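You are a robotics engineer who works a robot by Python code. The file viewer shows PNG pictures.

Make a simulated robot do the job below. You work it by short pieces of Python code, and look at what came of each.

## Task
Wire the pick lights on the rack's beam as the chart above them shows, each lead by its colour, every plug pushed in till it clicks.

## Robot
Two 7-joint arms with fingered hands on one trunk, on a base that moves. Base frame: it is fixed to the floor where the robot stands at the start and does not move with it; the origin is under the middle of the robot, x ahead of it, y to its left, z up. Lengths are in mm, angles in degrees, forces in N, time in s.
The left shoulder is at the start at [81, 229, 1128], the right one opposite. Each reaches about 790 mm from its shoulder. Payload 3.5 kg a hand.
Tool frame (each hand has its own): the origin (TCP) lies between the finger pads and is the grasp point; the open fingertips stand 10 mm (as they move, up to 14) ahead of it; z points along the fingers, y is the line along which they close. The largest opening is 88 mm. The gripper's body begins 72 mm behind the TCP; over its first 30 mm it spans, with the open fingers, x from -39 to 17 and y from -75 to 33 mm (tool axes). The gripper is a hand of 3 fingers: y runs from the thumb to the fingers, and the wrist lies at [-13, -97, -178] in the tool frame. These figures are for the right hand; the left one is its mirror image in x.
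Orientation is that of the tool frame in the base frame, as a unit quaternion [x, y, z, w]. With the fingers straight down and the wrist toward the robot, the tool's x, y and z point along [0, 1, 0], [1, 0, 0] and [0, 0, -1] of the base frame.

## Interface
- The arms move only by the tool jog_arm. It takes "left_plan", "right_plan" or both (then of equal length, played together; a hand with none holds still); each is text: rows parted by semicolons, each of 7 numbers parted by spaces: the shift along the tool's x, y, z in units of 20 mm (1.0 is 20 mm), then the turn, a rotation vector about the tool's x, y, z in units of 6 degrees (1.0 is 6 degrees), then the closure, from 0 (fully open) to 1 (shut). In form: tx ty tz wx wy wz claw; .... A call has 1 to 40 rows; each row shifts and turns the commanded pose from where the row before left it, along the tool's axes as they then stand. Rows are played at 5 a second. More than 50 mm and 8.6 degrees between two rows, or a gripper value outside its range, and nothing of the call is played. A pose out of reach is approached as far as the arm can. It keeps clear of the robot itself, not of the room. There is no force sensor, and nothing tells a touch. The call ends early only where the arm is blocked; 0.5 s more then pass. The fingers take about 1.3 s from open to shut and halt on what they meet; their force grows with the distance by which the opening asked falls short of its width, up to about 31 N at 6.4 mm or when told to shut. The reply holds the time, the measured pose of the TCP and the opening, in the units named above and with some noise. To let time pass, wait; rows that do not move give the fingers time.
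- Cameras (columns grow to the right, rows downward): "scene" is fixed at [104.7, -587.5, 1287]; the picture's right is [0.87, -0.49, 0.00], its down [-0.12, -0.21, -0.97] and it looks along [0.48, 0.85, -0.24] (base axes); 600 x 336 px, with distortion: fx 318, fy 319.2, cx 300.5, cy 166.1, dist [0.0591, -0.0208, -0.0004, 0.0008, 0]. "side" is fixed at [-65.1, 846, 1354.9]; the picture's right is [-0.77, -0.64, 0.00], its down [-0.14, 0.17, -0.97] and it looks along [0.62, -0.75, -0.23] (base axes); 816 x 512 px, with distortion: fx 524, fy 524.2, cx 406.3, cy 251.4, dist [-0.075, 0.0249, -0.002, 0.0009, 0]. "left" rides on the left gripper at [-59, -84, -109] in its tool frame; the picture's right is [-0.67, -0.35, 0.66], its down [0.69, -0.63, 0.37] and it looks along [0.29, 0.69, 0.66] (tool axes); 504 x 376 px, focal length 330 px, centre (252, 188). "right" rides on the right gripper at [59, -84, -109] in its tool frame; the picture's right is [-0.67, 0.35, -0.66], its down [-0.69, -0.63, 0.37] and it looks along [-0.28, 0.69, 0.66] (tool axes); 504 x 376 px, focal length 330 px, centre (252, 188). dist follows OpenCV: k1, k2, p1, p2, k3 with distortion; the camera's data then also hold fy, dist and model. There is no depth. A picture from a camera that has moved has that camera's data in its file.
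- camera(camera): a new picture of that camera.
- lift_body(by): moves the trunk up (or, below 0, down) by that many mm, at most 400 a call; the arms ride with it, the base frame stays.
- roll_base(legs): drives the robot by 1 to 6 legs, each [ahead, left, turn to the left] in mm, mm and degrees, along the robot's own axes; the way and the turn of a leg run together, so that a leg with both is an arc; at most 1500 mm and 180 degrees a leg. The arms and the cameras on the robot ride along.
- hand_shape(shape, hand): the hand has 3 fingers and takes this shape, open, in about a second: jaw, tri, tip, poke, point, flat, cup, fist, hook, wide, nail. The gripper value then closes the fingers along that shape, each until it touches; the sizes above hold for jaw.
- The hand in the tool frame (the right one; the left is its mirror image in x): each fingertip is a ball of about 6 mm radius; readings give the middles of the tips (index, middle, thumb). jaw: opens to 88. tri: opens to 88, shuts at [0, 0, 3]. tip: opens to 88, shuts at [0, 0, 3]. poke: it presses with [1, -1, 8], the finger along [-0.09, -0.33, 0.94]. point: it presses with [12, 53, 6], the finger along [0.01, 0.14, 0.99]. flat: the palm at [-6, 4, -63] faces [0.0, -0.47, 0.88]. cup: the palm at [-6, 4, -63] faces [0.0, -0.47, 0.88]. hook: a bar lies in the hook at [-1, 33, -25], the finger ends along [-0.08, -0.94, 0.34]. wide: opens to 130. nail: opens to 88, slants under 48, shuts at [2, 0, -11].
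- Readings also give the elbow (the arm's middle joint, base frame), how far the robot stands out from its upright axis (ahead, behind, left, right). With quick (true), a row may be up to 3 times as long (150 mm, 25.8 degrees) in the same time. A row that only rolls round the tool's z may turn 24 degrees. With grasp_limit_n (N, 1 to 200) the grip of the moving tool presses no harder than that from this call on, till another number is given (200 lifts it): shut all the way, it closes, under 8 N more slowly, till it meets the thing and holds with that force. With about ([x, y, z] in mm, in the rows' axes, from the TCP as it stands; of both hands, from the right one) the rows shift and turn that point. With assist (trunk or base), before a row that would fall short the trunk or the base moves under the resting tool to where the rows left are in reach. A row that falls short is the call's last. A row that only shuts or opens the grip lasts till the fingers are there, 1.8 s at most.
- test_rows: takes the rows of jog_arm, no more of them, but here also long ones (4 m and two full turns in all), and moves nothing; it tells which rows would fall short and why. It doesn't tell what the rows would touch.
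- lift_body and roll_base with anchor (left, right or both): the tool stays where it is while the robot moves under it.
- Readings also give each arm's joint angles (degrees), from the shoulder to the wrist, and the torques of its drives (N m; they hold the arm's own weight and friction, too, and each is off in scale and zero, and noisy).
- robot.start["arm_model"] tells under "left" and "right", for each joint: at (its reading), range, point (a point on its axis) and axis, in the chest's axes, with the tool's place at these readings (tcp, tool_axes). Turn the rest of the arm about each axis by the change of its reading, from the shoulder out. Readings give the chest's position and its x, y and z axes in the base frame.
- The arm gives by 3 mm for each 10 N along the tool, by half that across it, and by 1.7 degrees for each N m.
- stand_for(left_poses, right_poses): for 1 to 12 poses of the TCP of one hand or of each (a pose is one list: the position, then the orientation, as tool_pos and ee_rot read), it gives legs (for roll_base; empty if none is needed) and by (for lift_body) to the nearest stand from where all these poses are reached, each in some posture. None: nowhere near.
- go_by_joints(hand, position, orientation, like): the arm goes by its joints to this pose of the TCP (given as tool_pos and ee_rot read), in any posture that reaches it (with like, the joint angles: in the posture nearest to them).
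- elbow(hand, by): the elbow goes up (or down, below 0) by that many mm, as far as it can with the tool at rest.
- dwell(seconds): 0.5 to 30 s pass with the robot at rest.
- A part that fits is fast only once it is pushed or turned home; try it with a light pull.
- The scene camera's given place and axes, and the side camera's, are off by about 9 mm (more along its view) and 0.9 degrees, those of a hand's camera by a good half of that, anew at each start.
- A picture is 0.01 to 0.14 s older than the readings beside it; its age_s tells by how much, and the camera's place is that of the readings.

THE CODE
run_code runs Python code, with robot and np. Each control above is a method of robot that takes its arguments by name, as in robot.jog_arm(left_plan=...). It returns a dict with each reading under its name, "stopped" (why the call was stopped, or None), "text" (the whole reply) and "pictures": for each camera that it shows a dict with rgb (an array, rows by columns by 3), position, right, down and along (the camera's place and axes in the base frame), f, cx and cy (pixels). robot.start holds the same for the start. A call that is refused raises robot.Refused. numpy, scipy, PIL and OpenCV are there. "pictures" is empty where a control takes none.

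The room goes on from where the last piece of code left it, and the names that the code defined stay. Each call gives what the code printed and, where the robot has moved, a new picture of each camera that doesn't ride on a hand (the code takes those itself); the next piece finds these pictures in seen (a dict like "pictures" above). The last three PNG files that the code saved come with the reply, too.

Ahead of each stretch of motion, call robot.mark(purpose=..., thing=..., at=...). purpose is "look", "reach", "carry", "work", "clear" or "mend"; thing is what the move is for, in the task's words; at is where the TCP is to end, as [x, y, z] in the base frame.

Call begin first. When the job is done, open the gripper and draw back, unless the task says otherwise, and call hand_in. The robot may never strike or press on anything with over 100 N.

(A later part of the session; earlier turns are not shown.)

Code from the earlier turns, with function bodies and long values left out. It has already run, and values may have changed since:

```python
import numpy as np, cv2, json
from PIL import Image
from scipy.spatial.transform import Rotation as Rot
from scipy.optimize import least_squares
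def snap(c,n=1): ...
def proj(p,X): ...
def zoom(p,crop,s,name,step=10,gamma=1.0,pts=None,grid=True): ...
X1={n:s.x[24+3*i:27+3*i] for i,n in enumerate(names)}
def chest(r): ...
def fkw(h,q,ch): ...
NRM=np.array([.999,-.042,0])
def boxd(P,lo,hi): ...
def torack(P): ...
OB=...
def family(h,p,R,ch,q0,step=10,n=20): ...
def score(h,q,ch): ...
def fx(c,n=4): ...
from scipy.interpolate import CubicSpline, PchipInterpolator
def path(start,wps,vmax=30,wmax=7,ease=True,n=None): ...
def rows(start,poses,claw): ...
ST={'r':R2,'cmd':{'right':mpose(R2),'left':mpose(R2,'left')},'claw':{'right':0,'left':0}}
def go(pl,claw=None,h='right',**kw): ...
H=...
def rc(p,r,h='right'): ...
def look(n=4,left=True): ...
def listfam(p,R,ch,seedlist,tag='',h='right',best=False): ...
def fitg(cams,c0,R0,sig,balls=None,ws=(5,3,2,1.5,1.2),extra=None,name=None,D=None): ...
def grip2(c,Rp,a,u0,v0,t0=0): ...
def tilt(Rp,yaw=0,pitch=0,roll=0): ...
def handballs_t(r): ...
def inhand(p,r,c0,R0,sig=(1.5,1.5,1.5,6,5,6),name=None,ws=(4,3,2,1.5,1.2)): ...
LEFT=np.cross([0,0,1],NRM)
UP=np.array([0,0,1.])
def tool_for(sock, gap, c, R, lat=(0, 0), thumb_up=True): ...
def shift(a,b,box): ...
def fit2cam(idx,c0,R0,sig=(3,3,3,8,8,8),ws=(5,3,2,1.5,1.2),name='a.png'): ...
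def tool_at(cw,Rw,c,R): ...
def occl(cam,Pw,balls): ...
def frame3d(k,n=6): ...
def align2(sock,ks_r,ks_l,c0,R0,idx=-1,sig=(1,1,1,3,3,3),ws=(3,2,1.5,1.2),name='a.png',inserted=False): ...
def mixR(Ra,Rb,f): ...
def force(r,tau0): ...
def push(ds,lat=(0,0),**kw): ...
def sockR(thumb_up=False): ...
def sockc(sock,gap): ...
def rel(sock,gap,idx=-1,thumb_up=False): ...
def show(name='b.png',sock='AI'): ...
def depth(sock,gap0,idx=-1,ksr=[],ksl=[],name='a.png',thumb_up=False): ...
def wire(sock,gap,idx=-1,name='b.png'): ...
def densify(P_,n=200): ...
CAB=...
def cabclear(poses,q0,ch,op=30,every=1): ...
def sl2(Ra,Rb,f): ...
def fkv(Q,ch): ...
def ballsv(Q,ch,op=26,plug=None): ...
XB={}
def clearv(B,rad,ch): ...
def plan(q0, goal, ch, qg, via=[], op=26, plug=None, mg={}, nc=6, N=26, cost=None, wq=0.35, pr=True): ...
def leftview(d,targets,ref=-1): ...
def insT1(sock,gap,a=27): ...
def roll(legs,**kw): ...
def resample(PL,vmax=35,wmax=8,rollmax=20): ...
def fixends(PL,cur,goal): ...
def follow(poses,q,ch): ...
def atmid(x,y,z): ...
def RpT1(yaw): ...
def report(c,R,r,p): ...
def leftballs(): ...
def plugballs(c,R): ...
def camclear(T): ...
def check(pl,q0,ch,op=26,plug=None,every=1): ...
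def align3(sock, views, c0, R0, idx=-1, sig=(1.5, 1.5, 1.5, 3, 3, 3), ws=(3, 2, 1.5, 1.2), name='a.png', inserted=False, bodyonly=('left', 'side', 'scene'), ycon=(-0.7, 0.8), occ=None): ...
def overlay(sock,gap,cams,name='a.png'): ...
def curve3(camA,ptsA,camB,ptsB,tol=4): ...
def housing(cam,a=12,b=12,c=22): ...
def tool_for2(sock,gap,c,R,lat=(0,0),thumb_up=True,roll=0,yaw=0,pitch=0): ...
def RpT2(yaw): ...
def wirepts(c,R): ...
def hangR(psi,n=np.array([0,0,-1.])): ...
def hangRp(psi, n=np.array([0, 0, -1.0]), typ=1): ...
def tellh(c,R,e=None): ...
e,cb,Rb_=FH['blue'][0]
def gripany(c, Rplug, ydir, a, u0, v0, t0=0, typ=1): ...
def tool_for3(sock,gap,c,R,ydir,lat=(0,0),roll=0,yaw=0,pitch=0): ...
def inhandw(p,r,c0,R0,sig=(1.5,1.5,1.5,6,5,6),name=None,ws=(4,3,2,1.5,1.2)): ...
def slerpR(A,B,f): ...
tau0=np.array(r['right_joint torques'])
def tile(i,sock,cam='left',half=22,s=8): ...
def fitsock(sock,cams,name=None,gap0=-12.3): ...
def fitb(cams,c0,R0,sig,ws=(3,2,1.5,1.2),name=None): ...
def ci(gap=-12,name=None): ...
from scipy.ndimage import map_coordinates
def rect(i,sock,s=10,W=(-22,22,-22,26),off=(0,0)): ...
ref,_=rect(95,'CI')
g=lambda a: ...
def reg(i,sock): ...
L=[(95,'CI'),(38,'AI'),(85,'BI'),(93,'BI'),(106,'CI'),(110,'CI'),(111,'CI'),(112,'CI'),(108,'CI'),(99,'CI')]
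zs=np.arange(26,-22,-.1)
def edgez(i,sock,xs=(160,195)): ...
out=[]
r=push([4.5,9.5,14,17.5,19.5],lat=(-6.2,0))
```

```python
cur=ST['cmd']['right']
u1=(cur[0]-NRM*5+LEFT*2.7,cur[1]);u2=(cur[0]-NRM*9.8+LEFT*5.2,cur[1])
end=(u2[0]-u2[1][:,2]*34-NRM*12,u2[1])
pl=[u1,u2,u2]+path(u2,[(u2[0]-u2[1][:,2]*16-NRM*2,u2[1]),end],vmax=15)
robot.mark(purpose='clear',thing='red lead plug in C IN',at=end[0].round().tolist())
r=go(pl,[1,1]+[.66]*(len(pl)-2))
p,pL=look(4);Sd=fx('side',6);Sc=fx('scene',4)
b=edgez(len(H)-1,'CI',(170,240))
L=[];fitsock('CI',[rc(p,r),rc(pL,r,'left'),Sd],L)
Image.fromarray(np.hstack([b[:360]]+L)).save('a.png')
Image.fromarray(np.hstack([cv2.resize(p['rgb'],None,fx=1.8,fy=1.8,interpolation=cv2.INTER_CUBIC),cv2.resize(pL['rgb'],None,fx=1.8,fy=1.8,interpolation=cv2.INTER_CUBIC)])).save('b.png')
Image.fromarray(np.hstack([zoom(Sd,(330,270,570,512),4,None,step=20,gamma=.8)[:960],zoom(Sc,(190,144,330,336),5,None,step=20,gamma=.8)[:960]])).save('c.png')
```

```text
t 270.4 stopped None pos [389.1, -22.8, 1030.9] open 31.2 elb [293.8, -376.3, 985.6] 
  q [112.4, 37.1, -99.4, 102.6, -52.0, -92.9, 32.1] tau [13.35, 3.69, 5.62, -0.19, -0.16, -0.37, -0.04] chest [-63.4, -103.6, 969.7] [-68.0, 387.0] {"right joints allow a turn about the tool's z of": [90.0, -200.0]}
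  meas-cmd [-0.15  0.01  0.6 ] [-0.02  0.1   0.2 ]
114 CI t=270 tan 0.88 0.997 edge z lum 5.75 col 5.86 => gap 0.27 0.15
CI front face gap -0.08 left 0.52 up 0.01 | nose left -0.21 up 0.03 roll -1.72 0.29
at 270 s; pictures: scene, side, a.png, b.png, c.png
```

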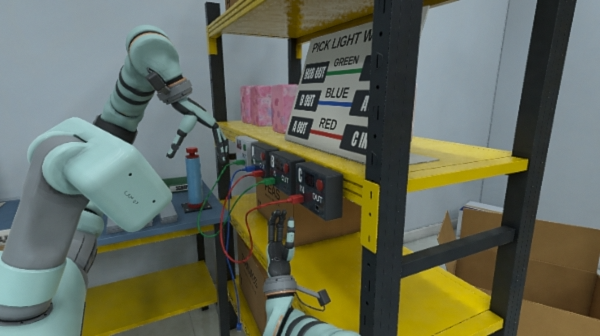

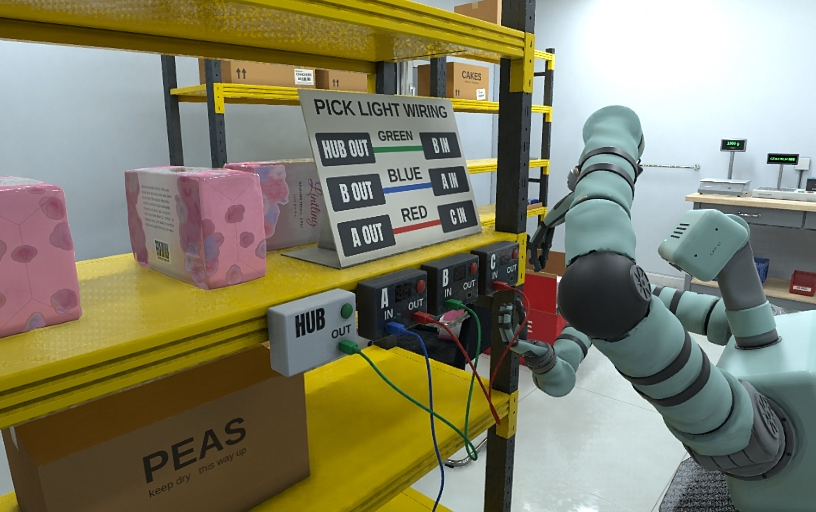

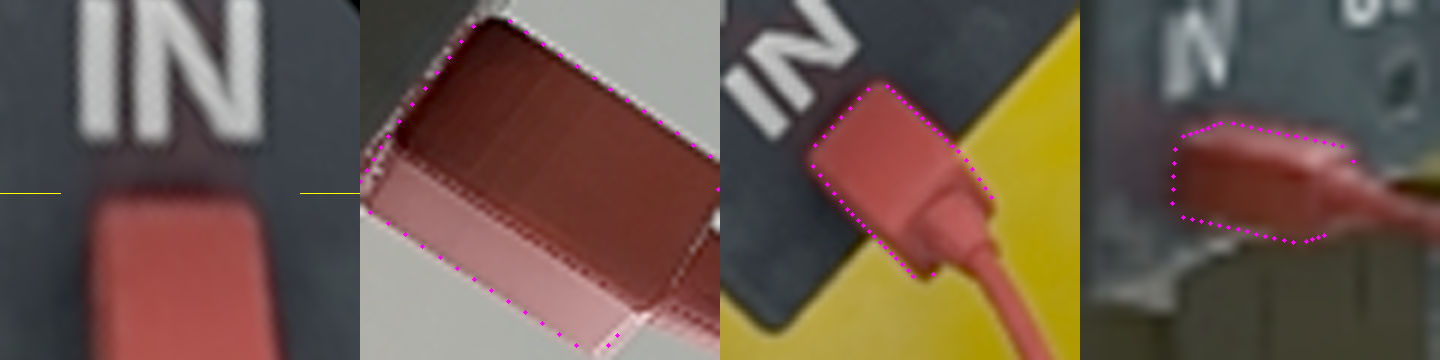

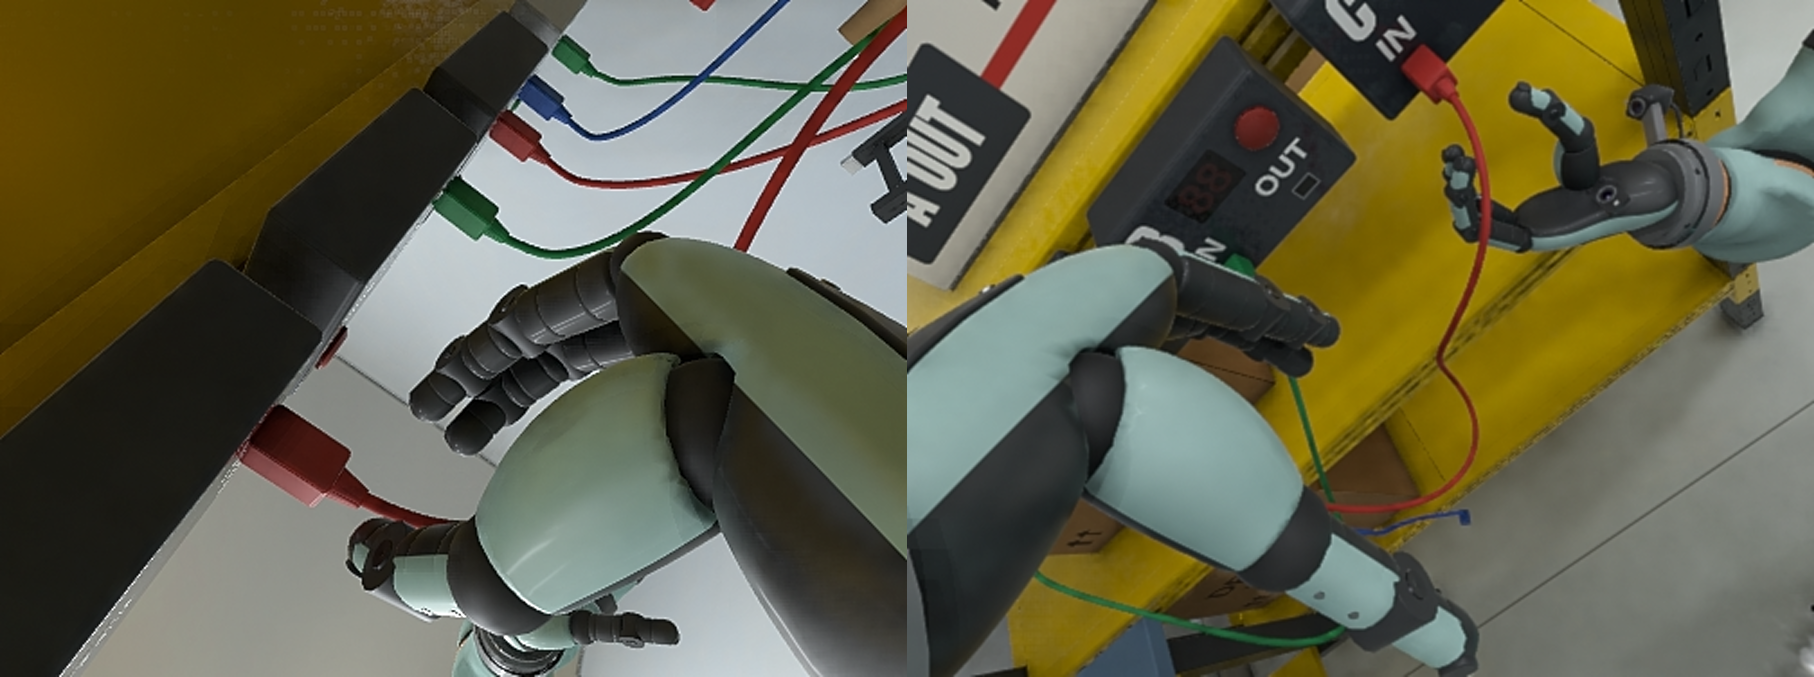

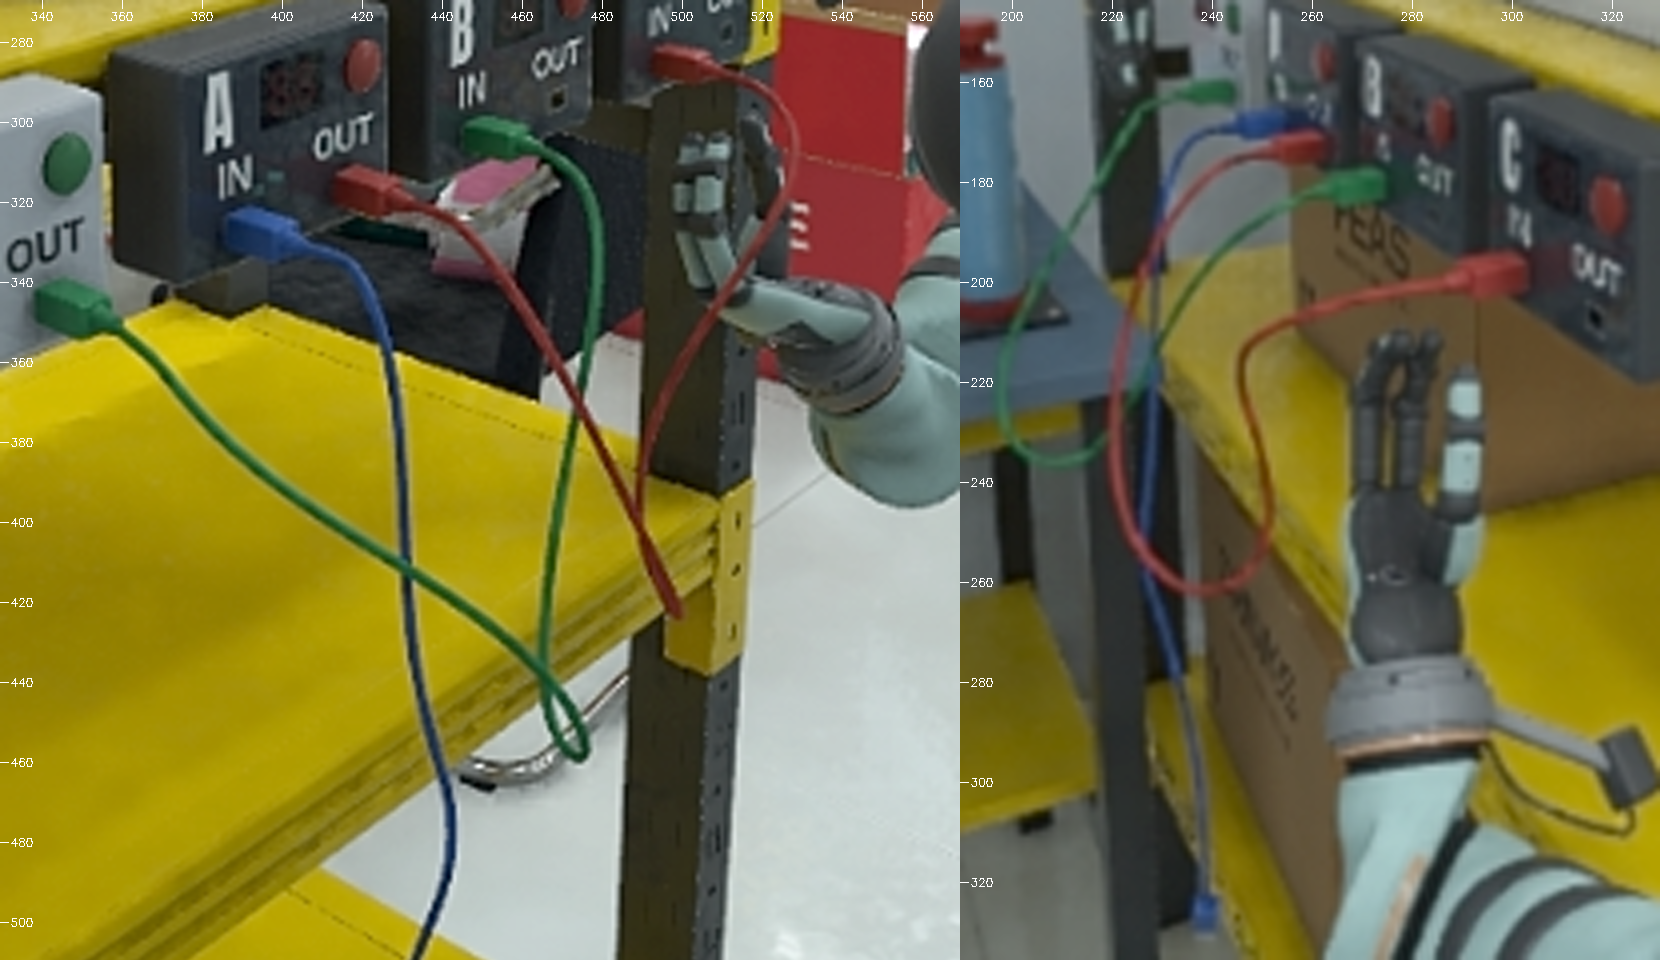

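```python
p8=snap('right',10);cam=rc(p8,r)
print(torack(cam['position'][None]),(cam['position']-X1['CI'])@NRM)
out=[]
for s_,half in [('CI',36),('BI',24),('AO',18),('AI',15),('HO',12)]:
    u=proj(cam,X1[s_]-NRM*6)[0].round().astype(int)
    out.append(zoom(cam,(u[0]-half,u[1]-half,u[0]+half,u[1]+half),360//half,None,gamma=.55,step=10))
Image.fromarray(np.hstack(out[:2])).save('a.png');Image.fromarray(cv2.resize(np.hstack(out[2:]),None,fx=.85,fy=.85)).save('b.png')
```

```text
[[ 420.92 -104.    907.3 ]] -7.567604443399152
at 270 s; pictures: a.png, b.png
```

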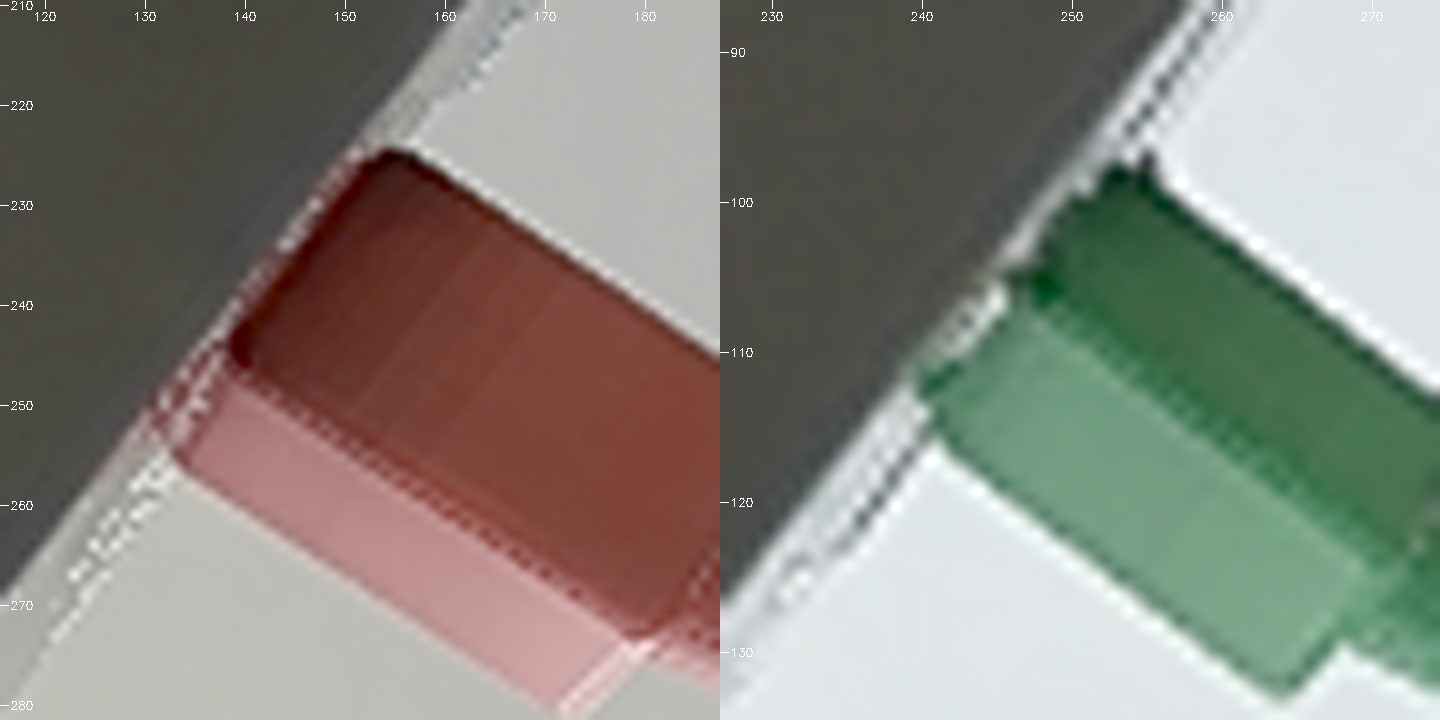

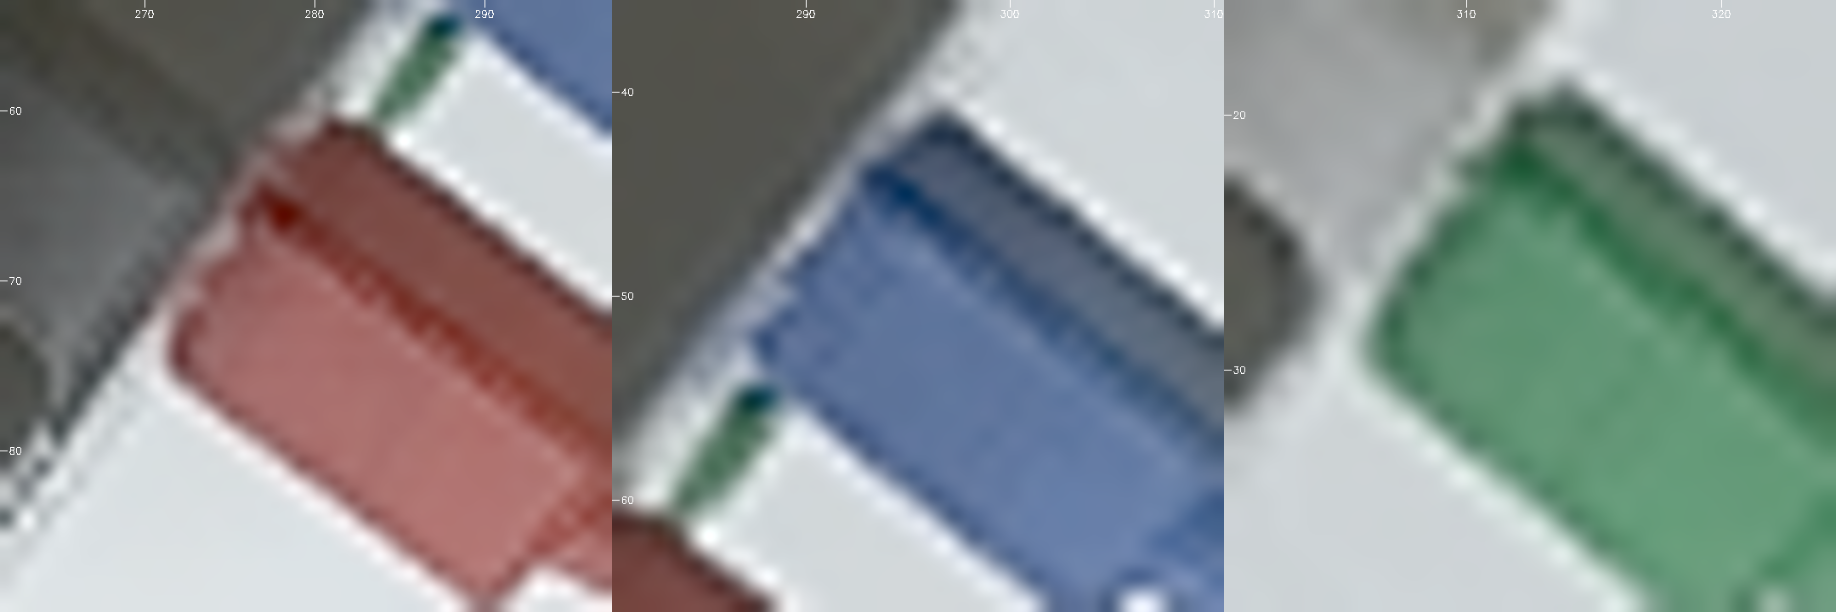

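```python
from scipy.ndimage import distance_transform_edt as edt
from skimage.morphology import skeletonize as _sk
```

```text
Traceback (most recent call last):
  File "code205", line 2, in <module>
    from skimage.morphology import skeletonize as _sk
ModuleNotFoundError: No module named 'skimage'
at 270 s; pictures: none, as the robot has not moved
```

```python
from scipy.ndimage import distance_transform_edt as edt
from scipy.interpolate import BSpline
def cmask(im,k):
    a=im.astype(float);R_,G_,B_=a[...,0],a[...,1],a[...,2]
    return {'red':(R_>1.55*G_)&(R_>1.5*B_)&(R_>55),'green':(G_>1.22*R_)&(G_>1.1*B_)&(G_>45),'blue':(B_>1.35*R_)&(B_>1.15*G_)&(B_>45)}[k]
def fitcable(k,C0,cams,fixed=(2,2),n=14):
    C0=densify([np.array(x,float) for x in C0],n);kk=3;kn=np.r_[[0]*kk,np.linspace(0,1,n-kk+1),[1]*kk];A=BSpline.design_matrix(np.linspace(0,1,120),kn,kk).toarray()
    D=[edt(~cmask(c['rgb'],k)) for c in cams];fr=np.arange(fixed[0],n-fixed[1])
    def cur(x): C=C0.copy();C[fr]+=x.reshape(-1,3);return C
    def res(x):
        C=cur(x);P_=A@C;o=[]
        for c,d in zip(cams,D):
            U=proj(c,P_);ins=(U[:,0]>1)&(U[:,0]<d.shape[1]-2)&(U[:,1]>1)&(U[:,1]<d.shape[0]-2);o.append(map_coordinates(d,U[:,::-1].T,order=1,mode='nearest')*ins)
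        L=np.linalg.norm(np.diff(C,axis=0),axis=1)
        return np.concatenate(o+[np.diff(C,2,axis=0).ravel()*.04,np.diff(L)*.1,x*.01])
    x=np.zeros(len(fr)*3)
    for fs in (10,3,1): x=least_squares(res,x,loss='cauchy',f_scale=fs,max_nfev=40,diff_step=None,x_scale=5).x
    return A@cur(x)
camL=rc(pL,r,'left');camR=rc(p8,r);cams=[Sd,Sc,camL,camR]
red0=[X1['AO'],X1['AO']-NRM*45,(355,205,1025),(325,185,960),(305,150,890),(315,105,870),(335,80,920),(335,55,1000),(350,5,1052),X1['CI']-NRM*45,X1['CI']]
CAB['red']=fitcable('red',red0,cams,(1,1))
CAB['green']=fitcable('green',list(CAB['green'][::8])+[X1['BI']],cams,(1,1))
CAB['blue']=fitcable('blue',list(CAB['blue'][::8])+[cb],[Sd,Sc,camL],(1,1))
for k,C in CAB.items(): print(k,round(np.linalg.norm(np.diff(C,axis=0),axis=1).sum()),C[::7].round().astype(int).tolist())
allp=np.vstack([C[::3] for C in CAB.values()])
Image.fromarray(np.hstack([zoom(Sd,(330,272,570,512),3,None,step=20,gamma=.8,pts=proj(Sd,allp)),zoom(Sc,(190,156,330,336),4,None,step=20,gamma=.8,pts=proj(Sc,allp)),zoom(camL,(150,0,380,360),2,None,step=20,pts=proj(camL,allp))])).save('a.png')
print('blue plug px',proj(Sc,cb),proj(camL,cb))
Image.fromarray(np.hstack([zoom(Sc,(225,312,249,336),20,None,pts=proj(Sc,cb)),zoom(camL,(298,275,322,299),20,None,pts=proj(camL,cb))])).save('b.png')
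```

```text
blue 936 [[440, 279, 1065], [288, 379, 1072], [274, 398, 1083], [296, 366, 1055], [327, 305, 920], [344, 268, 810], [343, 270, 809], [343, 272, 836], [344, 269, 843], [342, 270, 822], [344, 272, 803], [346, 272, 796], [344, 272, 801], [343, 272, 809], [347, 270, 789], [359, 270, 708], [370, 281, 587], [376, 295, 551]]
green 594 [[444, 375, 1065], [376, 377, 1048], [357, 365, 1023], [338, 352, 1007], [321, 337, 990], [302, 321, 973], [284, 307, 950], [274, 300, 918], [287, 278, 906], [319, 239, 928], [330, 225, 939], [326, 226, 940], [332, 217, 950], [336, 200, 971], [340, 182, 997], [351, 164, 1022], [361, 142, 1048], [434, 129, 1065]]
red 651 [[437, 215, 1065], [338, 210, 1018], [311, 196, 952], [306, 184, 931], [306, 175, 916], [306, 166, 901], [310, 153, 886], [320, 137, 875], [336, 122, 874], [351, 111, 888], [358, 105, 912], [355, 98, 939], [350, 89, 960], [350, 93, 959], [347, 82, 971], [340, 26, 1030], [386, -18, 1068], [428, -21, 1065]]
blue plug px [[238.32 325.79]] [[309.07 287.11]]
at 270 s; pictures: a.png, b.png
```

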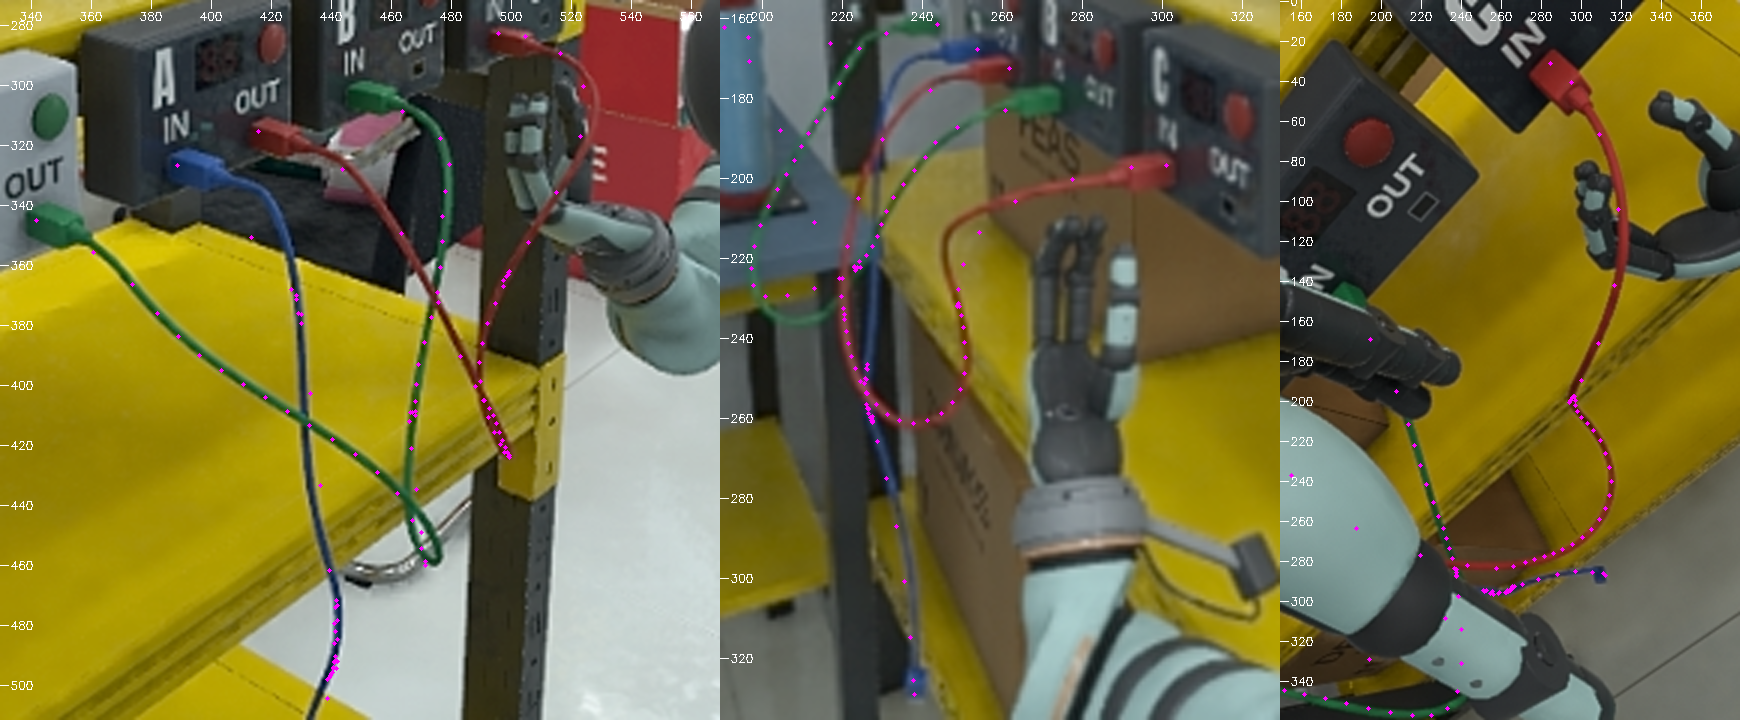

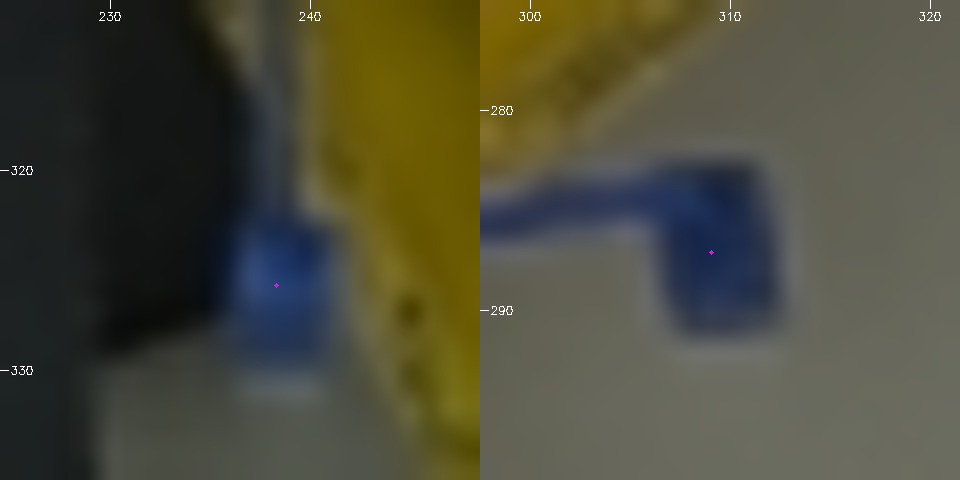

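```python
def poly(P_,n=120):
    P_=np.array(P_,float);s=np.r_[0,np.cumsum(np.linalg.norm(np.diff(P_,axis=0),axis=1))];return PchipInterpolator(s,P_)(np.linspace(0,s[-1],n))
CAB['blue']=poly([[440,279,1065],[405,280,1065],[375,279,1050],[359,278,1020],[348,278,951],[345,279,882],[347,279,813],[361,283,746],[371,291,678],[374,290,609],[376,295,550]])
CAB['green']=poly([[444,375,1065],[409,377,1065],[376,374,1050],[338,352,1007],[302,321,965],[275,300,915],[287,278,893],[319,239,922],[336,200,971],[351,164,1022],[372,140,1052],[398,130,1065],[434,129,1065]])
CAB['red']=poly([[437,215,1065],[402,216,1065],[365,214,1048],[338,210,1015],[311,196,952],[306,166,901],[320,137,875],[336,122,874],[351,111,888],[357,102,925],[347,82,971],[335,55,1010],[340,22,1040],[365,-8,1060],[393,-20,1065],[428,-21,1065]])
gB=gripany(cb,Rb_,[-.84,.54,0],16,-7.5,.4);print(gB[0].round(1),gB[1].round(2).tolist(),'wrist',(gB[0]+gB[1]@[-13,-97,-178]).round(),'cam',(gB[0]+gB[1]@[59,-84,-109]).round())
ch=chest(r);print(ch)
print(robot.stand_for(right_poses=[list(gB[0])+list(Rot.from_matrix(gB[1]).as_quat())])['text'])
for dx,dy,dz in [(0,80,-60),(0,130,-60),(0,130,0),(0,200,0),(40,80,-60),(40,80,0),(60,100,0),(0,260,0)]:
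    ch2=(ch[0]+[dx,dy,dz],ch[1])
    print((dx,dy,dz),leftview(np.array([dx,dy,dz],float),{'BO':X1['BO'],'plug':sockc('BO',22)})[0])
    listfam(gB[0],gB[1],ch2,[[72,-2,-102,64,-17,-61,55],[72,-2,-102,64,-17,-20,55],[72,10,-102,40,100,40,-55],[72,10,-102,40,-100,-40,120]],'   ')
```

```text
[374.  289.5 556.1] [[-0.05, -0.86, 0.5], [0.18, 0.49, 0.85], [-0.98, 0.13, 0.13]] wrist [369.  88. 533.] cam [389. 166. 473.]
(array([ -63.4, -103.6,  969.7]), array([[ 0.92,  0.  ,  0.39],
       [-0.  ,  1.  , -0.  ],
       [-0.39, -0.  ,  0.92]]))
legs: [[225.0, 375.0, 0.0]]
by: 0.0
(0, 80, -60) {'BO': ([239.0, -7.0], True, 305), 'plug': ([266.0, 19.0], True, 267)}
(0, 130, -60) {'BO': ([283.0, -63.0], True, 314), 'plug': ([317.0, -42.0], True, 276)}
(0, 130, 0) {'BO': ([316.0, -7.0], True, 349), 'plug': ([347.0, 15.0], True, 315)}
(0, 200, 0) {'BO': ([377.0, -78.0], True, 370), 'plug': ([416.0, -61.0], True, 338)}
(40, 80, -60) {'BO': ([263.0, 13.0], True, 273), 'plug': ([296.0, 44.0], True, 237)}
(40, 80, 0) {'BO': ([301.0, 58.0], True, 312), 'plug': ([331.0, 88.0], True, 282)}
(60, 100, 0) {'BO': ([331.0, 50.0], True, 301), 'plug': ([367.0, 81.0], True, 273)}
(0, 260, 0) {'BO': ([436.0, -148.0], True, 397), 'plug': ([485.0, -137.0], True, 368)}
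at 270 s; pictures: scene, side
```

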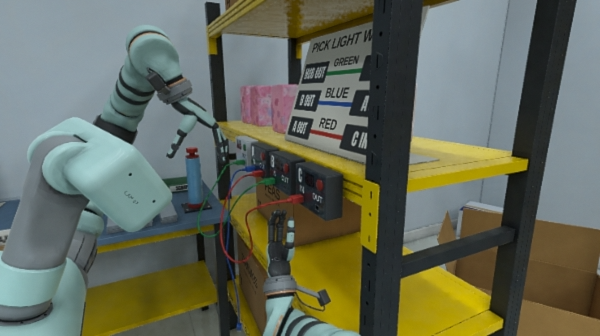

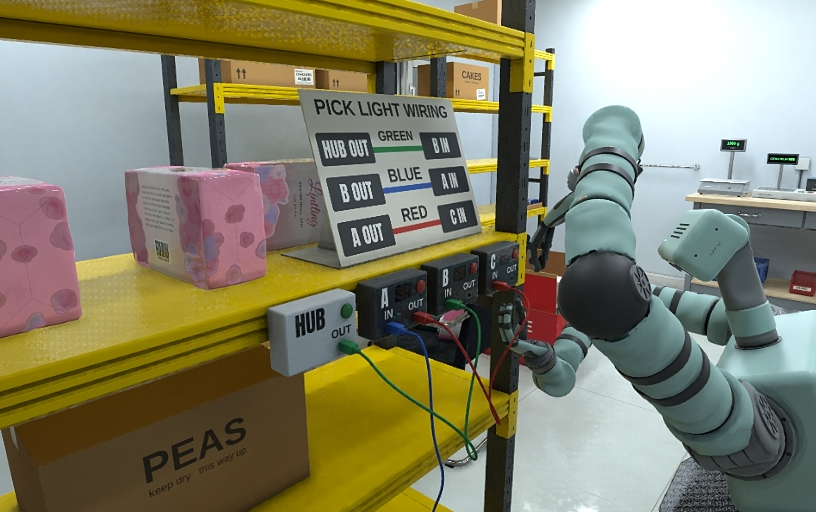

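```python
a_,B_,pts_,ax_=fkw('right',r['right_joint angles'],ch);print(pts_.round())
sh=pts_[1];print('upper',np.linalg.norm(pts_[3]-pts_[1]),'fore',np.linalg.norm(pts_[5]-pts_[3]))
for j4 in (2,20,30,45,60,90):
    q=np.array(r['right_joint angles'],float);q[3]=j4;pp_=fkw('right',q,ch)[2];print(j4,round(np.linalg.norm(pp_[5]-pp_[1])))
for nm,yd in (('wide',[-.84,.54,0]),('thin',[.5,.8,.3])):
  for a in (16,26):
    g=gripany(cb,Rb_,yd,a,-7.5,.4);w=g[0]+g[1]@[-13,-97,-178];print(nm,a,'z',g[1][:,2].round(2),'y',g[1][:,1].round(2),'wrist',w.round())
    for dx,dz in [(0,0),(0,-60),(60,0),(60,-60),(100,0),(100,-60)]:
        print('   ',dx,dz,[(dy,round(np.linalg.norm(w-sh-[dx,dy,dz]))) for dy in (80,130,200,270,330)])
```

```text
[[ -29. -277.  956.]
 [  -2. -337.  973.]
 [  86. -357.  980.]
 [ 297. -378.  984.]
 [ 328. -296.  945.]
 [ 331. -120.  863.]
 [ 342.  -87.  906.]]
upper 302.4555650080054 fore 287.31212130280096
2 588
20 588
30 582
45 564
60 537
90 456
wide 16 z [0.5  0.85 0.13] y [-0.86  0.49  0.13] wrist [369.  88. 533.]
    0 0 [(80, 671), (130, 647), (200, 618), (270, 596), (330, 584)]
    0 -60 [(80, 633), (130, 607), (200, 577), (270, 553), (330, 540)]
    60 0 [(80, 640), (130, 614), (200, 584), (270, 561), (330, 547)]
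    60 -60 [(80, 600), (130, 573), (200, 540), (270, 515), (330, 500)]
    100 0 [(80, 621), (130, 595), (200, 564), (270, 540), (330, 526)]
    100 -60 [(80, 580), (130, 552), (200, 518), (270, 492), (330, 477)]
wide 26 z [ 0.49  0.87 -0.04] y [-0.86  0.49  0.13] wrist [373.  87. 564.]
    0 0 [(80, 653), (130, 628), (200, 599), (270, 576), (330, 563)]
    0 -60 [(80, 617), (130, 591), (200, 559), (270, 535), (330, 521)]
    60 0 [(80, 620), (130, 594), (200, 563), (270, 539), (330, 525)]
    60 -60 [(80, 582), (130, 554), (200, 521), (270, 495), (330, 480)]
    100 0 [(80, 601), (130, 574), (200, 541), (270, 517), (330, 502)]
    100 -60 [(80, 562), (130, 533), (200, 498), (270, 470), (330, 454)]
thin 16 z [ 0.86 -0.36 -0.37] y [0.5  0.77 0.4 ] wrist [174. 275. 597.]
    0 0 [(80, 675), (130, 637), (200, 585), (270, 538), (330, 503)]
    0 -60 [(80, 644), (130, 603), (200, 549), (270, 498), (330, 459)]
    60 0 [(80, 662), (130, 623), (200, 570), (270, 522), (330, 485)]
    60 -60 [(80, 630), (130, 588), (200, 533), (270, 480), (330, 440)]
    100 0 [(80, 656), (130, 616), (200, 563), (270, 514), (330, 477)]
    100 -60 [(80, 624), (130, 582), (200, 525), (270, 472), (330, 431)]
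thin 26 z [ 0.82 -0.26 -0.51] y [0.5  0.77 0.4 ] wrist [183. 257. 621.]
    0 0 [(80, 650), (130, 612), (200, 560), (270, 514), (330, 478)]
    0 -60 [(80, 620), (130, 579), (200, 525), (270, 474), (330, 436)]
    60 0 [(80, 636), (130, 596), (200, 544), (270, 495), (330, 458)]
    60 -60 [(80, 605), (130, 563), (200, 507), (270, 454), (330, 414)]
    100 0 [(80, 629), (130, 589), (200, 536), (270, 487), (330, 449)]
    100 -60 [(80, 598), (130, 555), (200, 498), (270, 445), (330, 403)]
at 270 s; pictures: none, as the robot has not moved
```

```python
gB=gripany(cb,Rb_,[-.84,.54,0],18,-7.5,.4);D_=np.array([80,275,0.]);ch2=(ch[0]+D_,ch[1])
listfam(gB[0],gB[1],ch2,[[72,-2,-102,64,-17,-61,55],[72,-2,-102,64,-17,-20,55],[72,10,-102,40,100,40,-55],[72,10,-102,40,-100,-40,120],[80,10,-70,40,60,-60,0]],'grasp')
F=family('right',*gB,ch2,[72,-2,-102,50,60,-61,0],step=14,n=8)
for q in F[::2]: print(q.round(),fkw('right',q,ch2)[2][3].round(),round(score('right',q,ch2)))
T=tool_for3('BO',22,gB[1].T@(cb-gB[0]),gB[1].T@Rb_,LEFT);print(T[0].round(),T[1].round(2).tolist())
for d in ([0,60,0],[80,90,0]):
    listfam(T[0],T[1],(ch[0]+d,ch[1]),[r['right_joint angles']],'ins '+str(d))
```

```text
grasp 8 [  72.   20. -106.   60. -122.  -70.  129.] sc 78 drinks 78 elb [297. -83. 759.] ok elbow z (721, 802)
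grasp 17 [ 48.  16. -58.  59. -43.  66. -57.] sc 78 drinks 78 elb [209. -96. 691.] ok elbow z (665, 789)
[  73.   19. -108.   60.   22.   71.  -92.] [301. -80. 762.] 77
[ 65.  21. -93.  60.   5.  65. -81.] [276. -97. 739.] 78
[ 57.  20. -78.  60. -15.  63. -70.] [ 249. -103.  717.] 78
[ 50.  18. -63.  60. -35.  64. -60.] [ 220. -100.  697.] 78
[ 44.  13. -49.  59. -56.  69. -52.] [191. -87. 681.] 72
[ 39.   7. -34.  59. -76.  77. -48.] [164. -65. 670.] 60
[ 35.  -1. -20.  59. -96.  87. -47.] [143. -36. 665.] 45
[  33.   -8.   -6.   59. -116.   98.  -50.] [129.  -4. 667.] 29
[  33.  -16.    9.   59. -135.  109.  -56.] [123.  28. 675.] 14
[ 377.   67. 1062.] [[0.95, 0.04, 0.31], [-0.04, 1.0, -0.01], [-0.31, -0.0, 0.95]]
ins [0, 60, 0] 20 [ 77.  21. -51. 104. -88. -36.   3.] sc 80 post 124 elb [ 252. -293.  804.] ok elbow z (741, 1144)
ins [80, 90, 0] 19 [ 52.   4. -37. 122. -76.  -4. -47.] sc 43 trunk 105 elb [ 223. -218.  699.] ok elbow z (699, 1149)
at 270 s; pictures: none, as the robot has not moved
```

```python
cur=ST['cmd']['right'];q0=np.array(r['right_joint angles']);XB['left']=leftballs()
preB=(gB[0]-gB[1][:,2]*62+np.array([0,0,6]),gB[1]);pre0=(preB[0]-D_,preB[1]);print(preB[0].round(),pre0[0].round())
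wps=[(np.array([385,-35,960.]),slerpR(cur[1],gB[1],.03)),(np.array([345,-45,780.]),slerpR(cur[1],gB[1],.42)),pre0]
pl=path(cur,wps,vmax=40,wmax=7.5);print(len(pl))
check(pl,q0,ch,op=32,every=2)
print(robot.test_rows(right_plan=rows(cur,pl,.62))['text'][:400])
Q,d,el=follow(pl,q0,ch);qe=Q[-1]
del XB['left']
for f in (.3,.6,.8,1):
    chf=(ch[0]+D_*f,ch[1]);P_,R_,B,rad,pts=ballsv(qe[None],chf,32);dd=clearv(B,rad,chf);print(f,P_.round(),sorted([(round(v[0]),k) for k,v in dd.items()])[:3])
chf=(ch[0]+D_,ch[1]);check(path(preB,[gB],vmax=20),qe,chf,op=32)
BL=leftballs()+np.r_[D_,0];print('left arm after the step',{k:round((boxd(torack(BL[:,:3]),*v)-BL[:,3]).min()) for k,v in OB.items() if k in('units','upper','chart','top')})
```

```text
[343. 236. 556.] [263. -39. 556.]
16
0 [ 389.  -27. 1010.] [ 110.   36. -101.  101.  -54.  -94.   34.] e0 elb [ 298. -377.  969.] [('post', 38), ('red', 41), ('units', 42)]
2 [382. -37. 935.] [ 103.   35. -105.  100.  -58.  -97.   40.] e0 elb [ 294. -385.  930.] [('post', 35), ('lower', 55), ('red', 98)]
4 [368. -42. 863.] [  99.   36. -111.  101.  -63.  -95.   49.] e0 elb [ 288. -396.  906.] [('lower', 46), ('post', 47), ('red', 126)]
6 [349. -45. 795.] [  95.   35. -116.  100.  -67.  -93.   59.] e0 elb [ 281. -400.  885.] [('post', 67), ('lower', 70), ('red', 155)]
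8 [331. -45. 732.] [  92.   33. -121.   96.  -72.  -90.   71.] e0 elb [ 276. -397.  867.] [('post', 87), ('lower', 108), ('trunk', 177)]
10 [311. -44. 671.] [  90.   30. -126.   90.  -77.  -88.   84.] e0 elb [ 271. -389.  849.] [('post', 107), ('lower', 128), ('trunk', 174)]
12 [289. -43. 614.] [  87.   26. -130.   83.  -82.  -87.   99.] e0 elb [ 264. -375.  829.] [('post', 127), ('lower', 160), ('trunk', 170)]
14 [267. -40. 565.] [  84.   22. -134.   74.  -87.  -87.  114.] e0 elb [ 253. -358.  807.] [('post', 144), ('trunk', 163), ('lower', 166)]
15 [263. -39. 556.] [  84.   21. -134.   72.  -88.  -88.  117.] e0 elb [ 251. -354.  803.] [('post', 143), ('trunk', 161), ('lower', 168)]
every row is in reach
right fingertips at the last pose, as now bent (base frame): [[247.0, -26.0, 554.0], [247.0, -28.0, 569.0], [284.0, -48.0, 554.0]]
0.3 [[287.  44. 556.]] [(122, 'post'), (128, 'lower'), (161, 'trunk')]
0.6 [[311. 126. 556.]] [(96, 'post'), (107, 'lower'), (155, 'drinks')]
0.8 [[327. 181. 556.]] [(86, 'post'), (93, 'lower'), (112, 'blue')]
1 [[343. 236. 556.]] [(59, 'blue'), (80, 'lower'), (95, 'post')]
0 [348. 244. 556.] [  84.   20. -134.   70.  -87.  -87.  118.] e0 elb [330. -74. 802.] [('blue', 51), ('lower', 78), ('post', 99)]
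1 [356. 259. 556.] [  84.   18. -133.   67.  -87.  -86.  120.] e0 elb [329. -63. 799.] [('blue', 36), ('lower', 76), ('drinks', 100)]
2 [364. 273. 556.] [  84.   16. -132.   64.  -87.  -86.  122.] e0 elb [327. -52. 797.] [('blue', 22), ('lower', 75), ('drinks', 89)]
3 [371. 285. 556.] [  84.   14. -132.   61.  -87.  -85.  124.] e0 elb [325. -43. 794.] [('blue', 15), ('lower', 74), ('drinks', 81)]
4 [374. 290. 556.] [  84.   13. -132.   59.  -87.  -85.  124.] e0 elb [324. -39. 793.] [('blue', 14), ('lower', 74), ('drinks', 78)]
left arm after the step {'units': 55, 'upper': 88, 'chart': 106, 'top': 197}
at 270 s; pictures: scene, side
```

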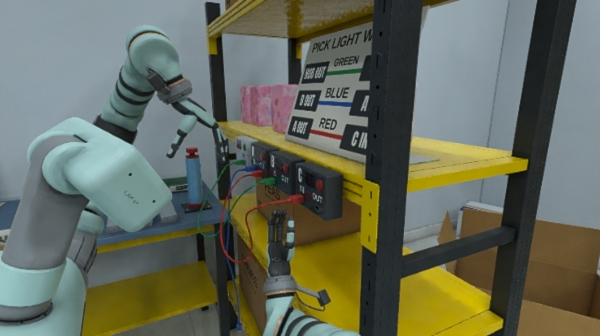

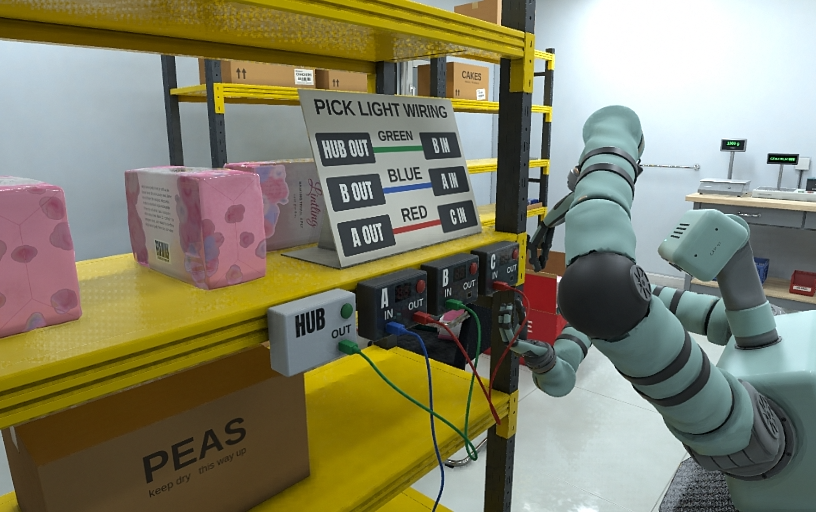

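```python
wps=[(np.array([372,-32,955.]),slerpR(cur[1],gB[1],.04)),(np.array([332,-42,780.]),slerpR(cur[1],gB[1],.45)),pre0]
pl=path(cur,wps,vmax=42,wmax=7.8);print(len(pl),follow(pl,q0,ch)[1])
robot.mark(purpose='reach',thing='free plug of the blue lead',at=gB[0].round().tolist())
r=go(pl,.62)
assert r['stopped'] is None
r=roll([[80,275,0]])
p,pL=look(4);Sc=fx('scene',4)
c1,R1,e=fitg([rc(p,r)],cb,Rb_,np.array([4,4,4,8,8,8]),name='a.png',ws=(8,6,4,3,2,1.5,1.2));tellh(c1,R1,e)
Image.fromarray(np.hstack([cv2.resize(p['rgb'],None,fx=1.8,fy=1.8,interpolation=cv2.INTER_CUBIC),cv2.resize(pL['rgb'],None,fx=1.8,fy=1.8,interpolation=cv2.INTER_CUBIC)])).save('b.png')
```

```text
15 {'units': 47, 'upper': 99, 'lower': 56, 'post': 42, 'peas': 362, 'chart': 149, 'top': 457, 'drinks': 225, 'bottom': 202, 'trunk': 160, 'head': 199, 'neck': 262, 'blue': 258, 'green': 141, 'red': 41}
t 274.3 stopped None pos [263.7, -39.4, 556.6] open 34.8 elb [246.7, -370.1, 798.4] 
  q [81.7, 23.9, -129.2, 73.0, -94.8, -82.9, 116.5] tau [11.32, 1.61, 2.6, 0.69, 0.04, -0.45, 0.02] chest [-63.6, -103.9, 969.5] [-68.0, 387.0] {"right joints allow a turn about the tool's z of": [40.0, -310.0]}
  meas-cmd [ 0.69 -0.62  0.53] [-0.15 -0.11  0.01]
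base [-74.7, 170.8, -0.1] None
t 276.9 stopped None pos [344.3, 232.8, 556.0] open 34.8 elb [327.6, -98.9, 799.0] 
  q [81.6, 23.9, -129.2, 72.8, -94.8, -83.0, 116.7] tau [10.74, 2.38, 2.62, 0.63, 0.04, -0.49, 0.04] chest [16.7, 169.7, 968.5] [-68.0, 387.0] {}
  meas-cmd [ 0.2  -0.22  0.2 ] [ 0.    0.02 -0.  ]
  c [375.8 287.8 548.2] n [ 0.09  0.36 -0.93] t heading 62.4 0.3969277538720568
at 277 s; pictures: scene, side, a.png, b.png
```

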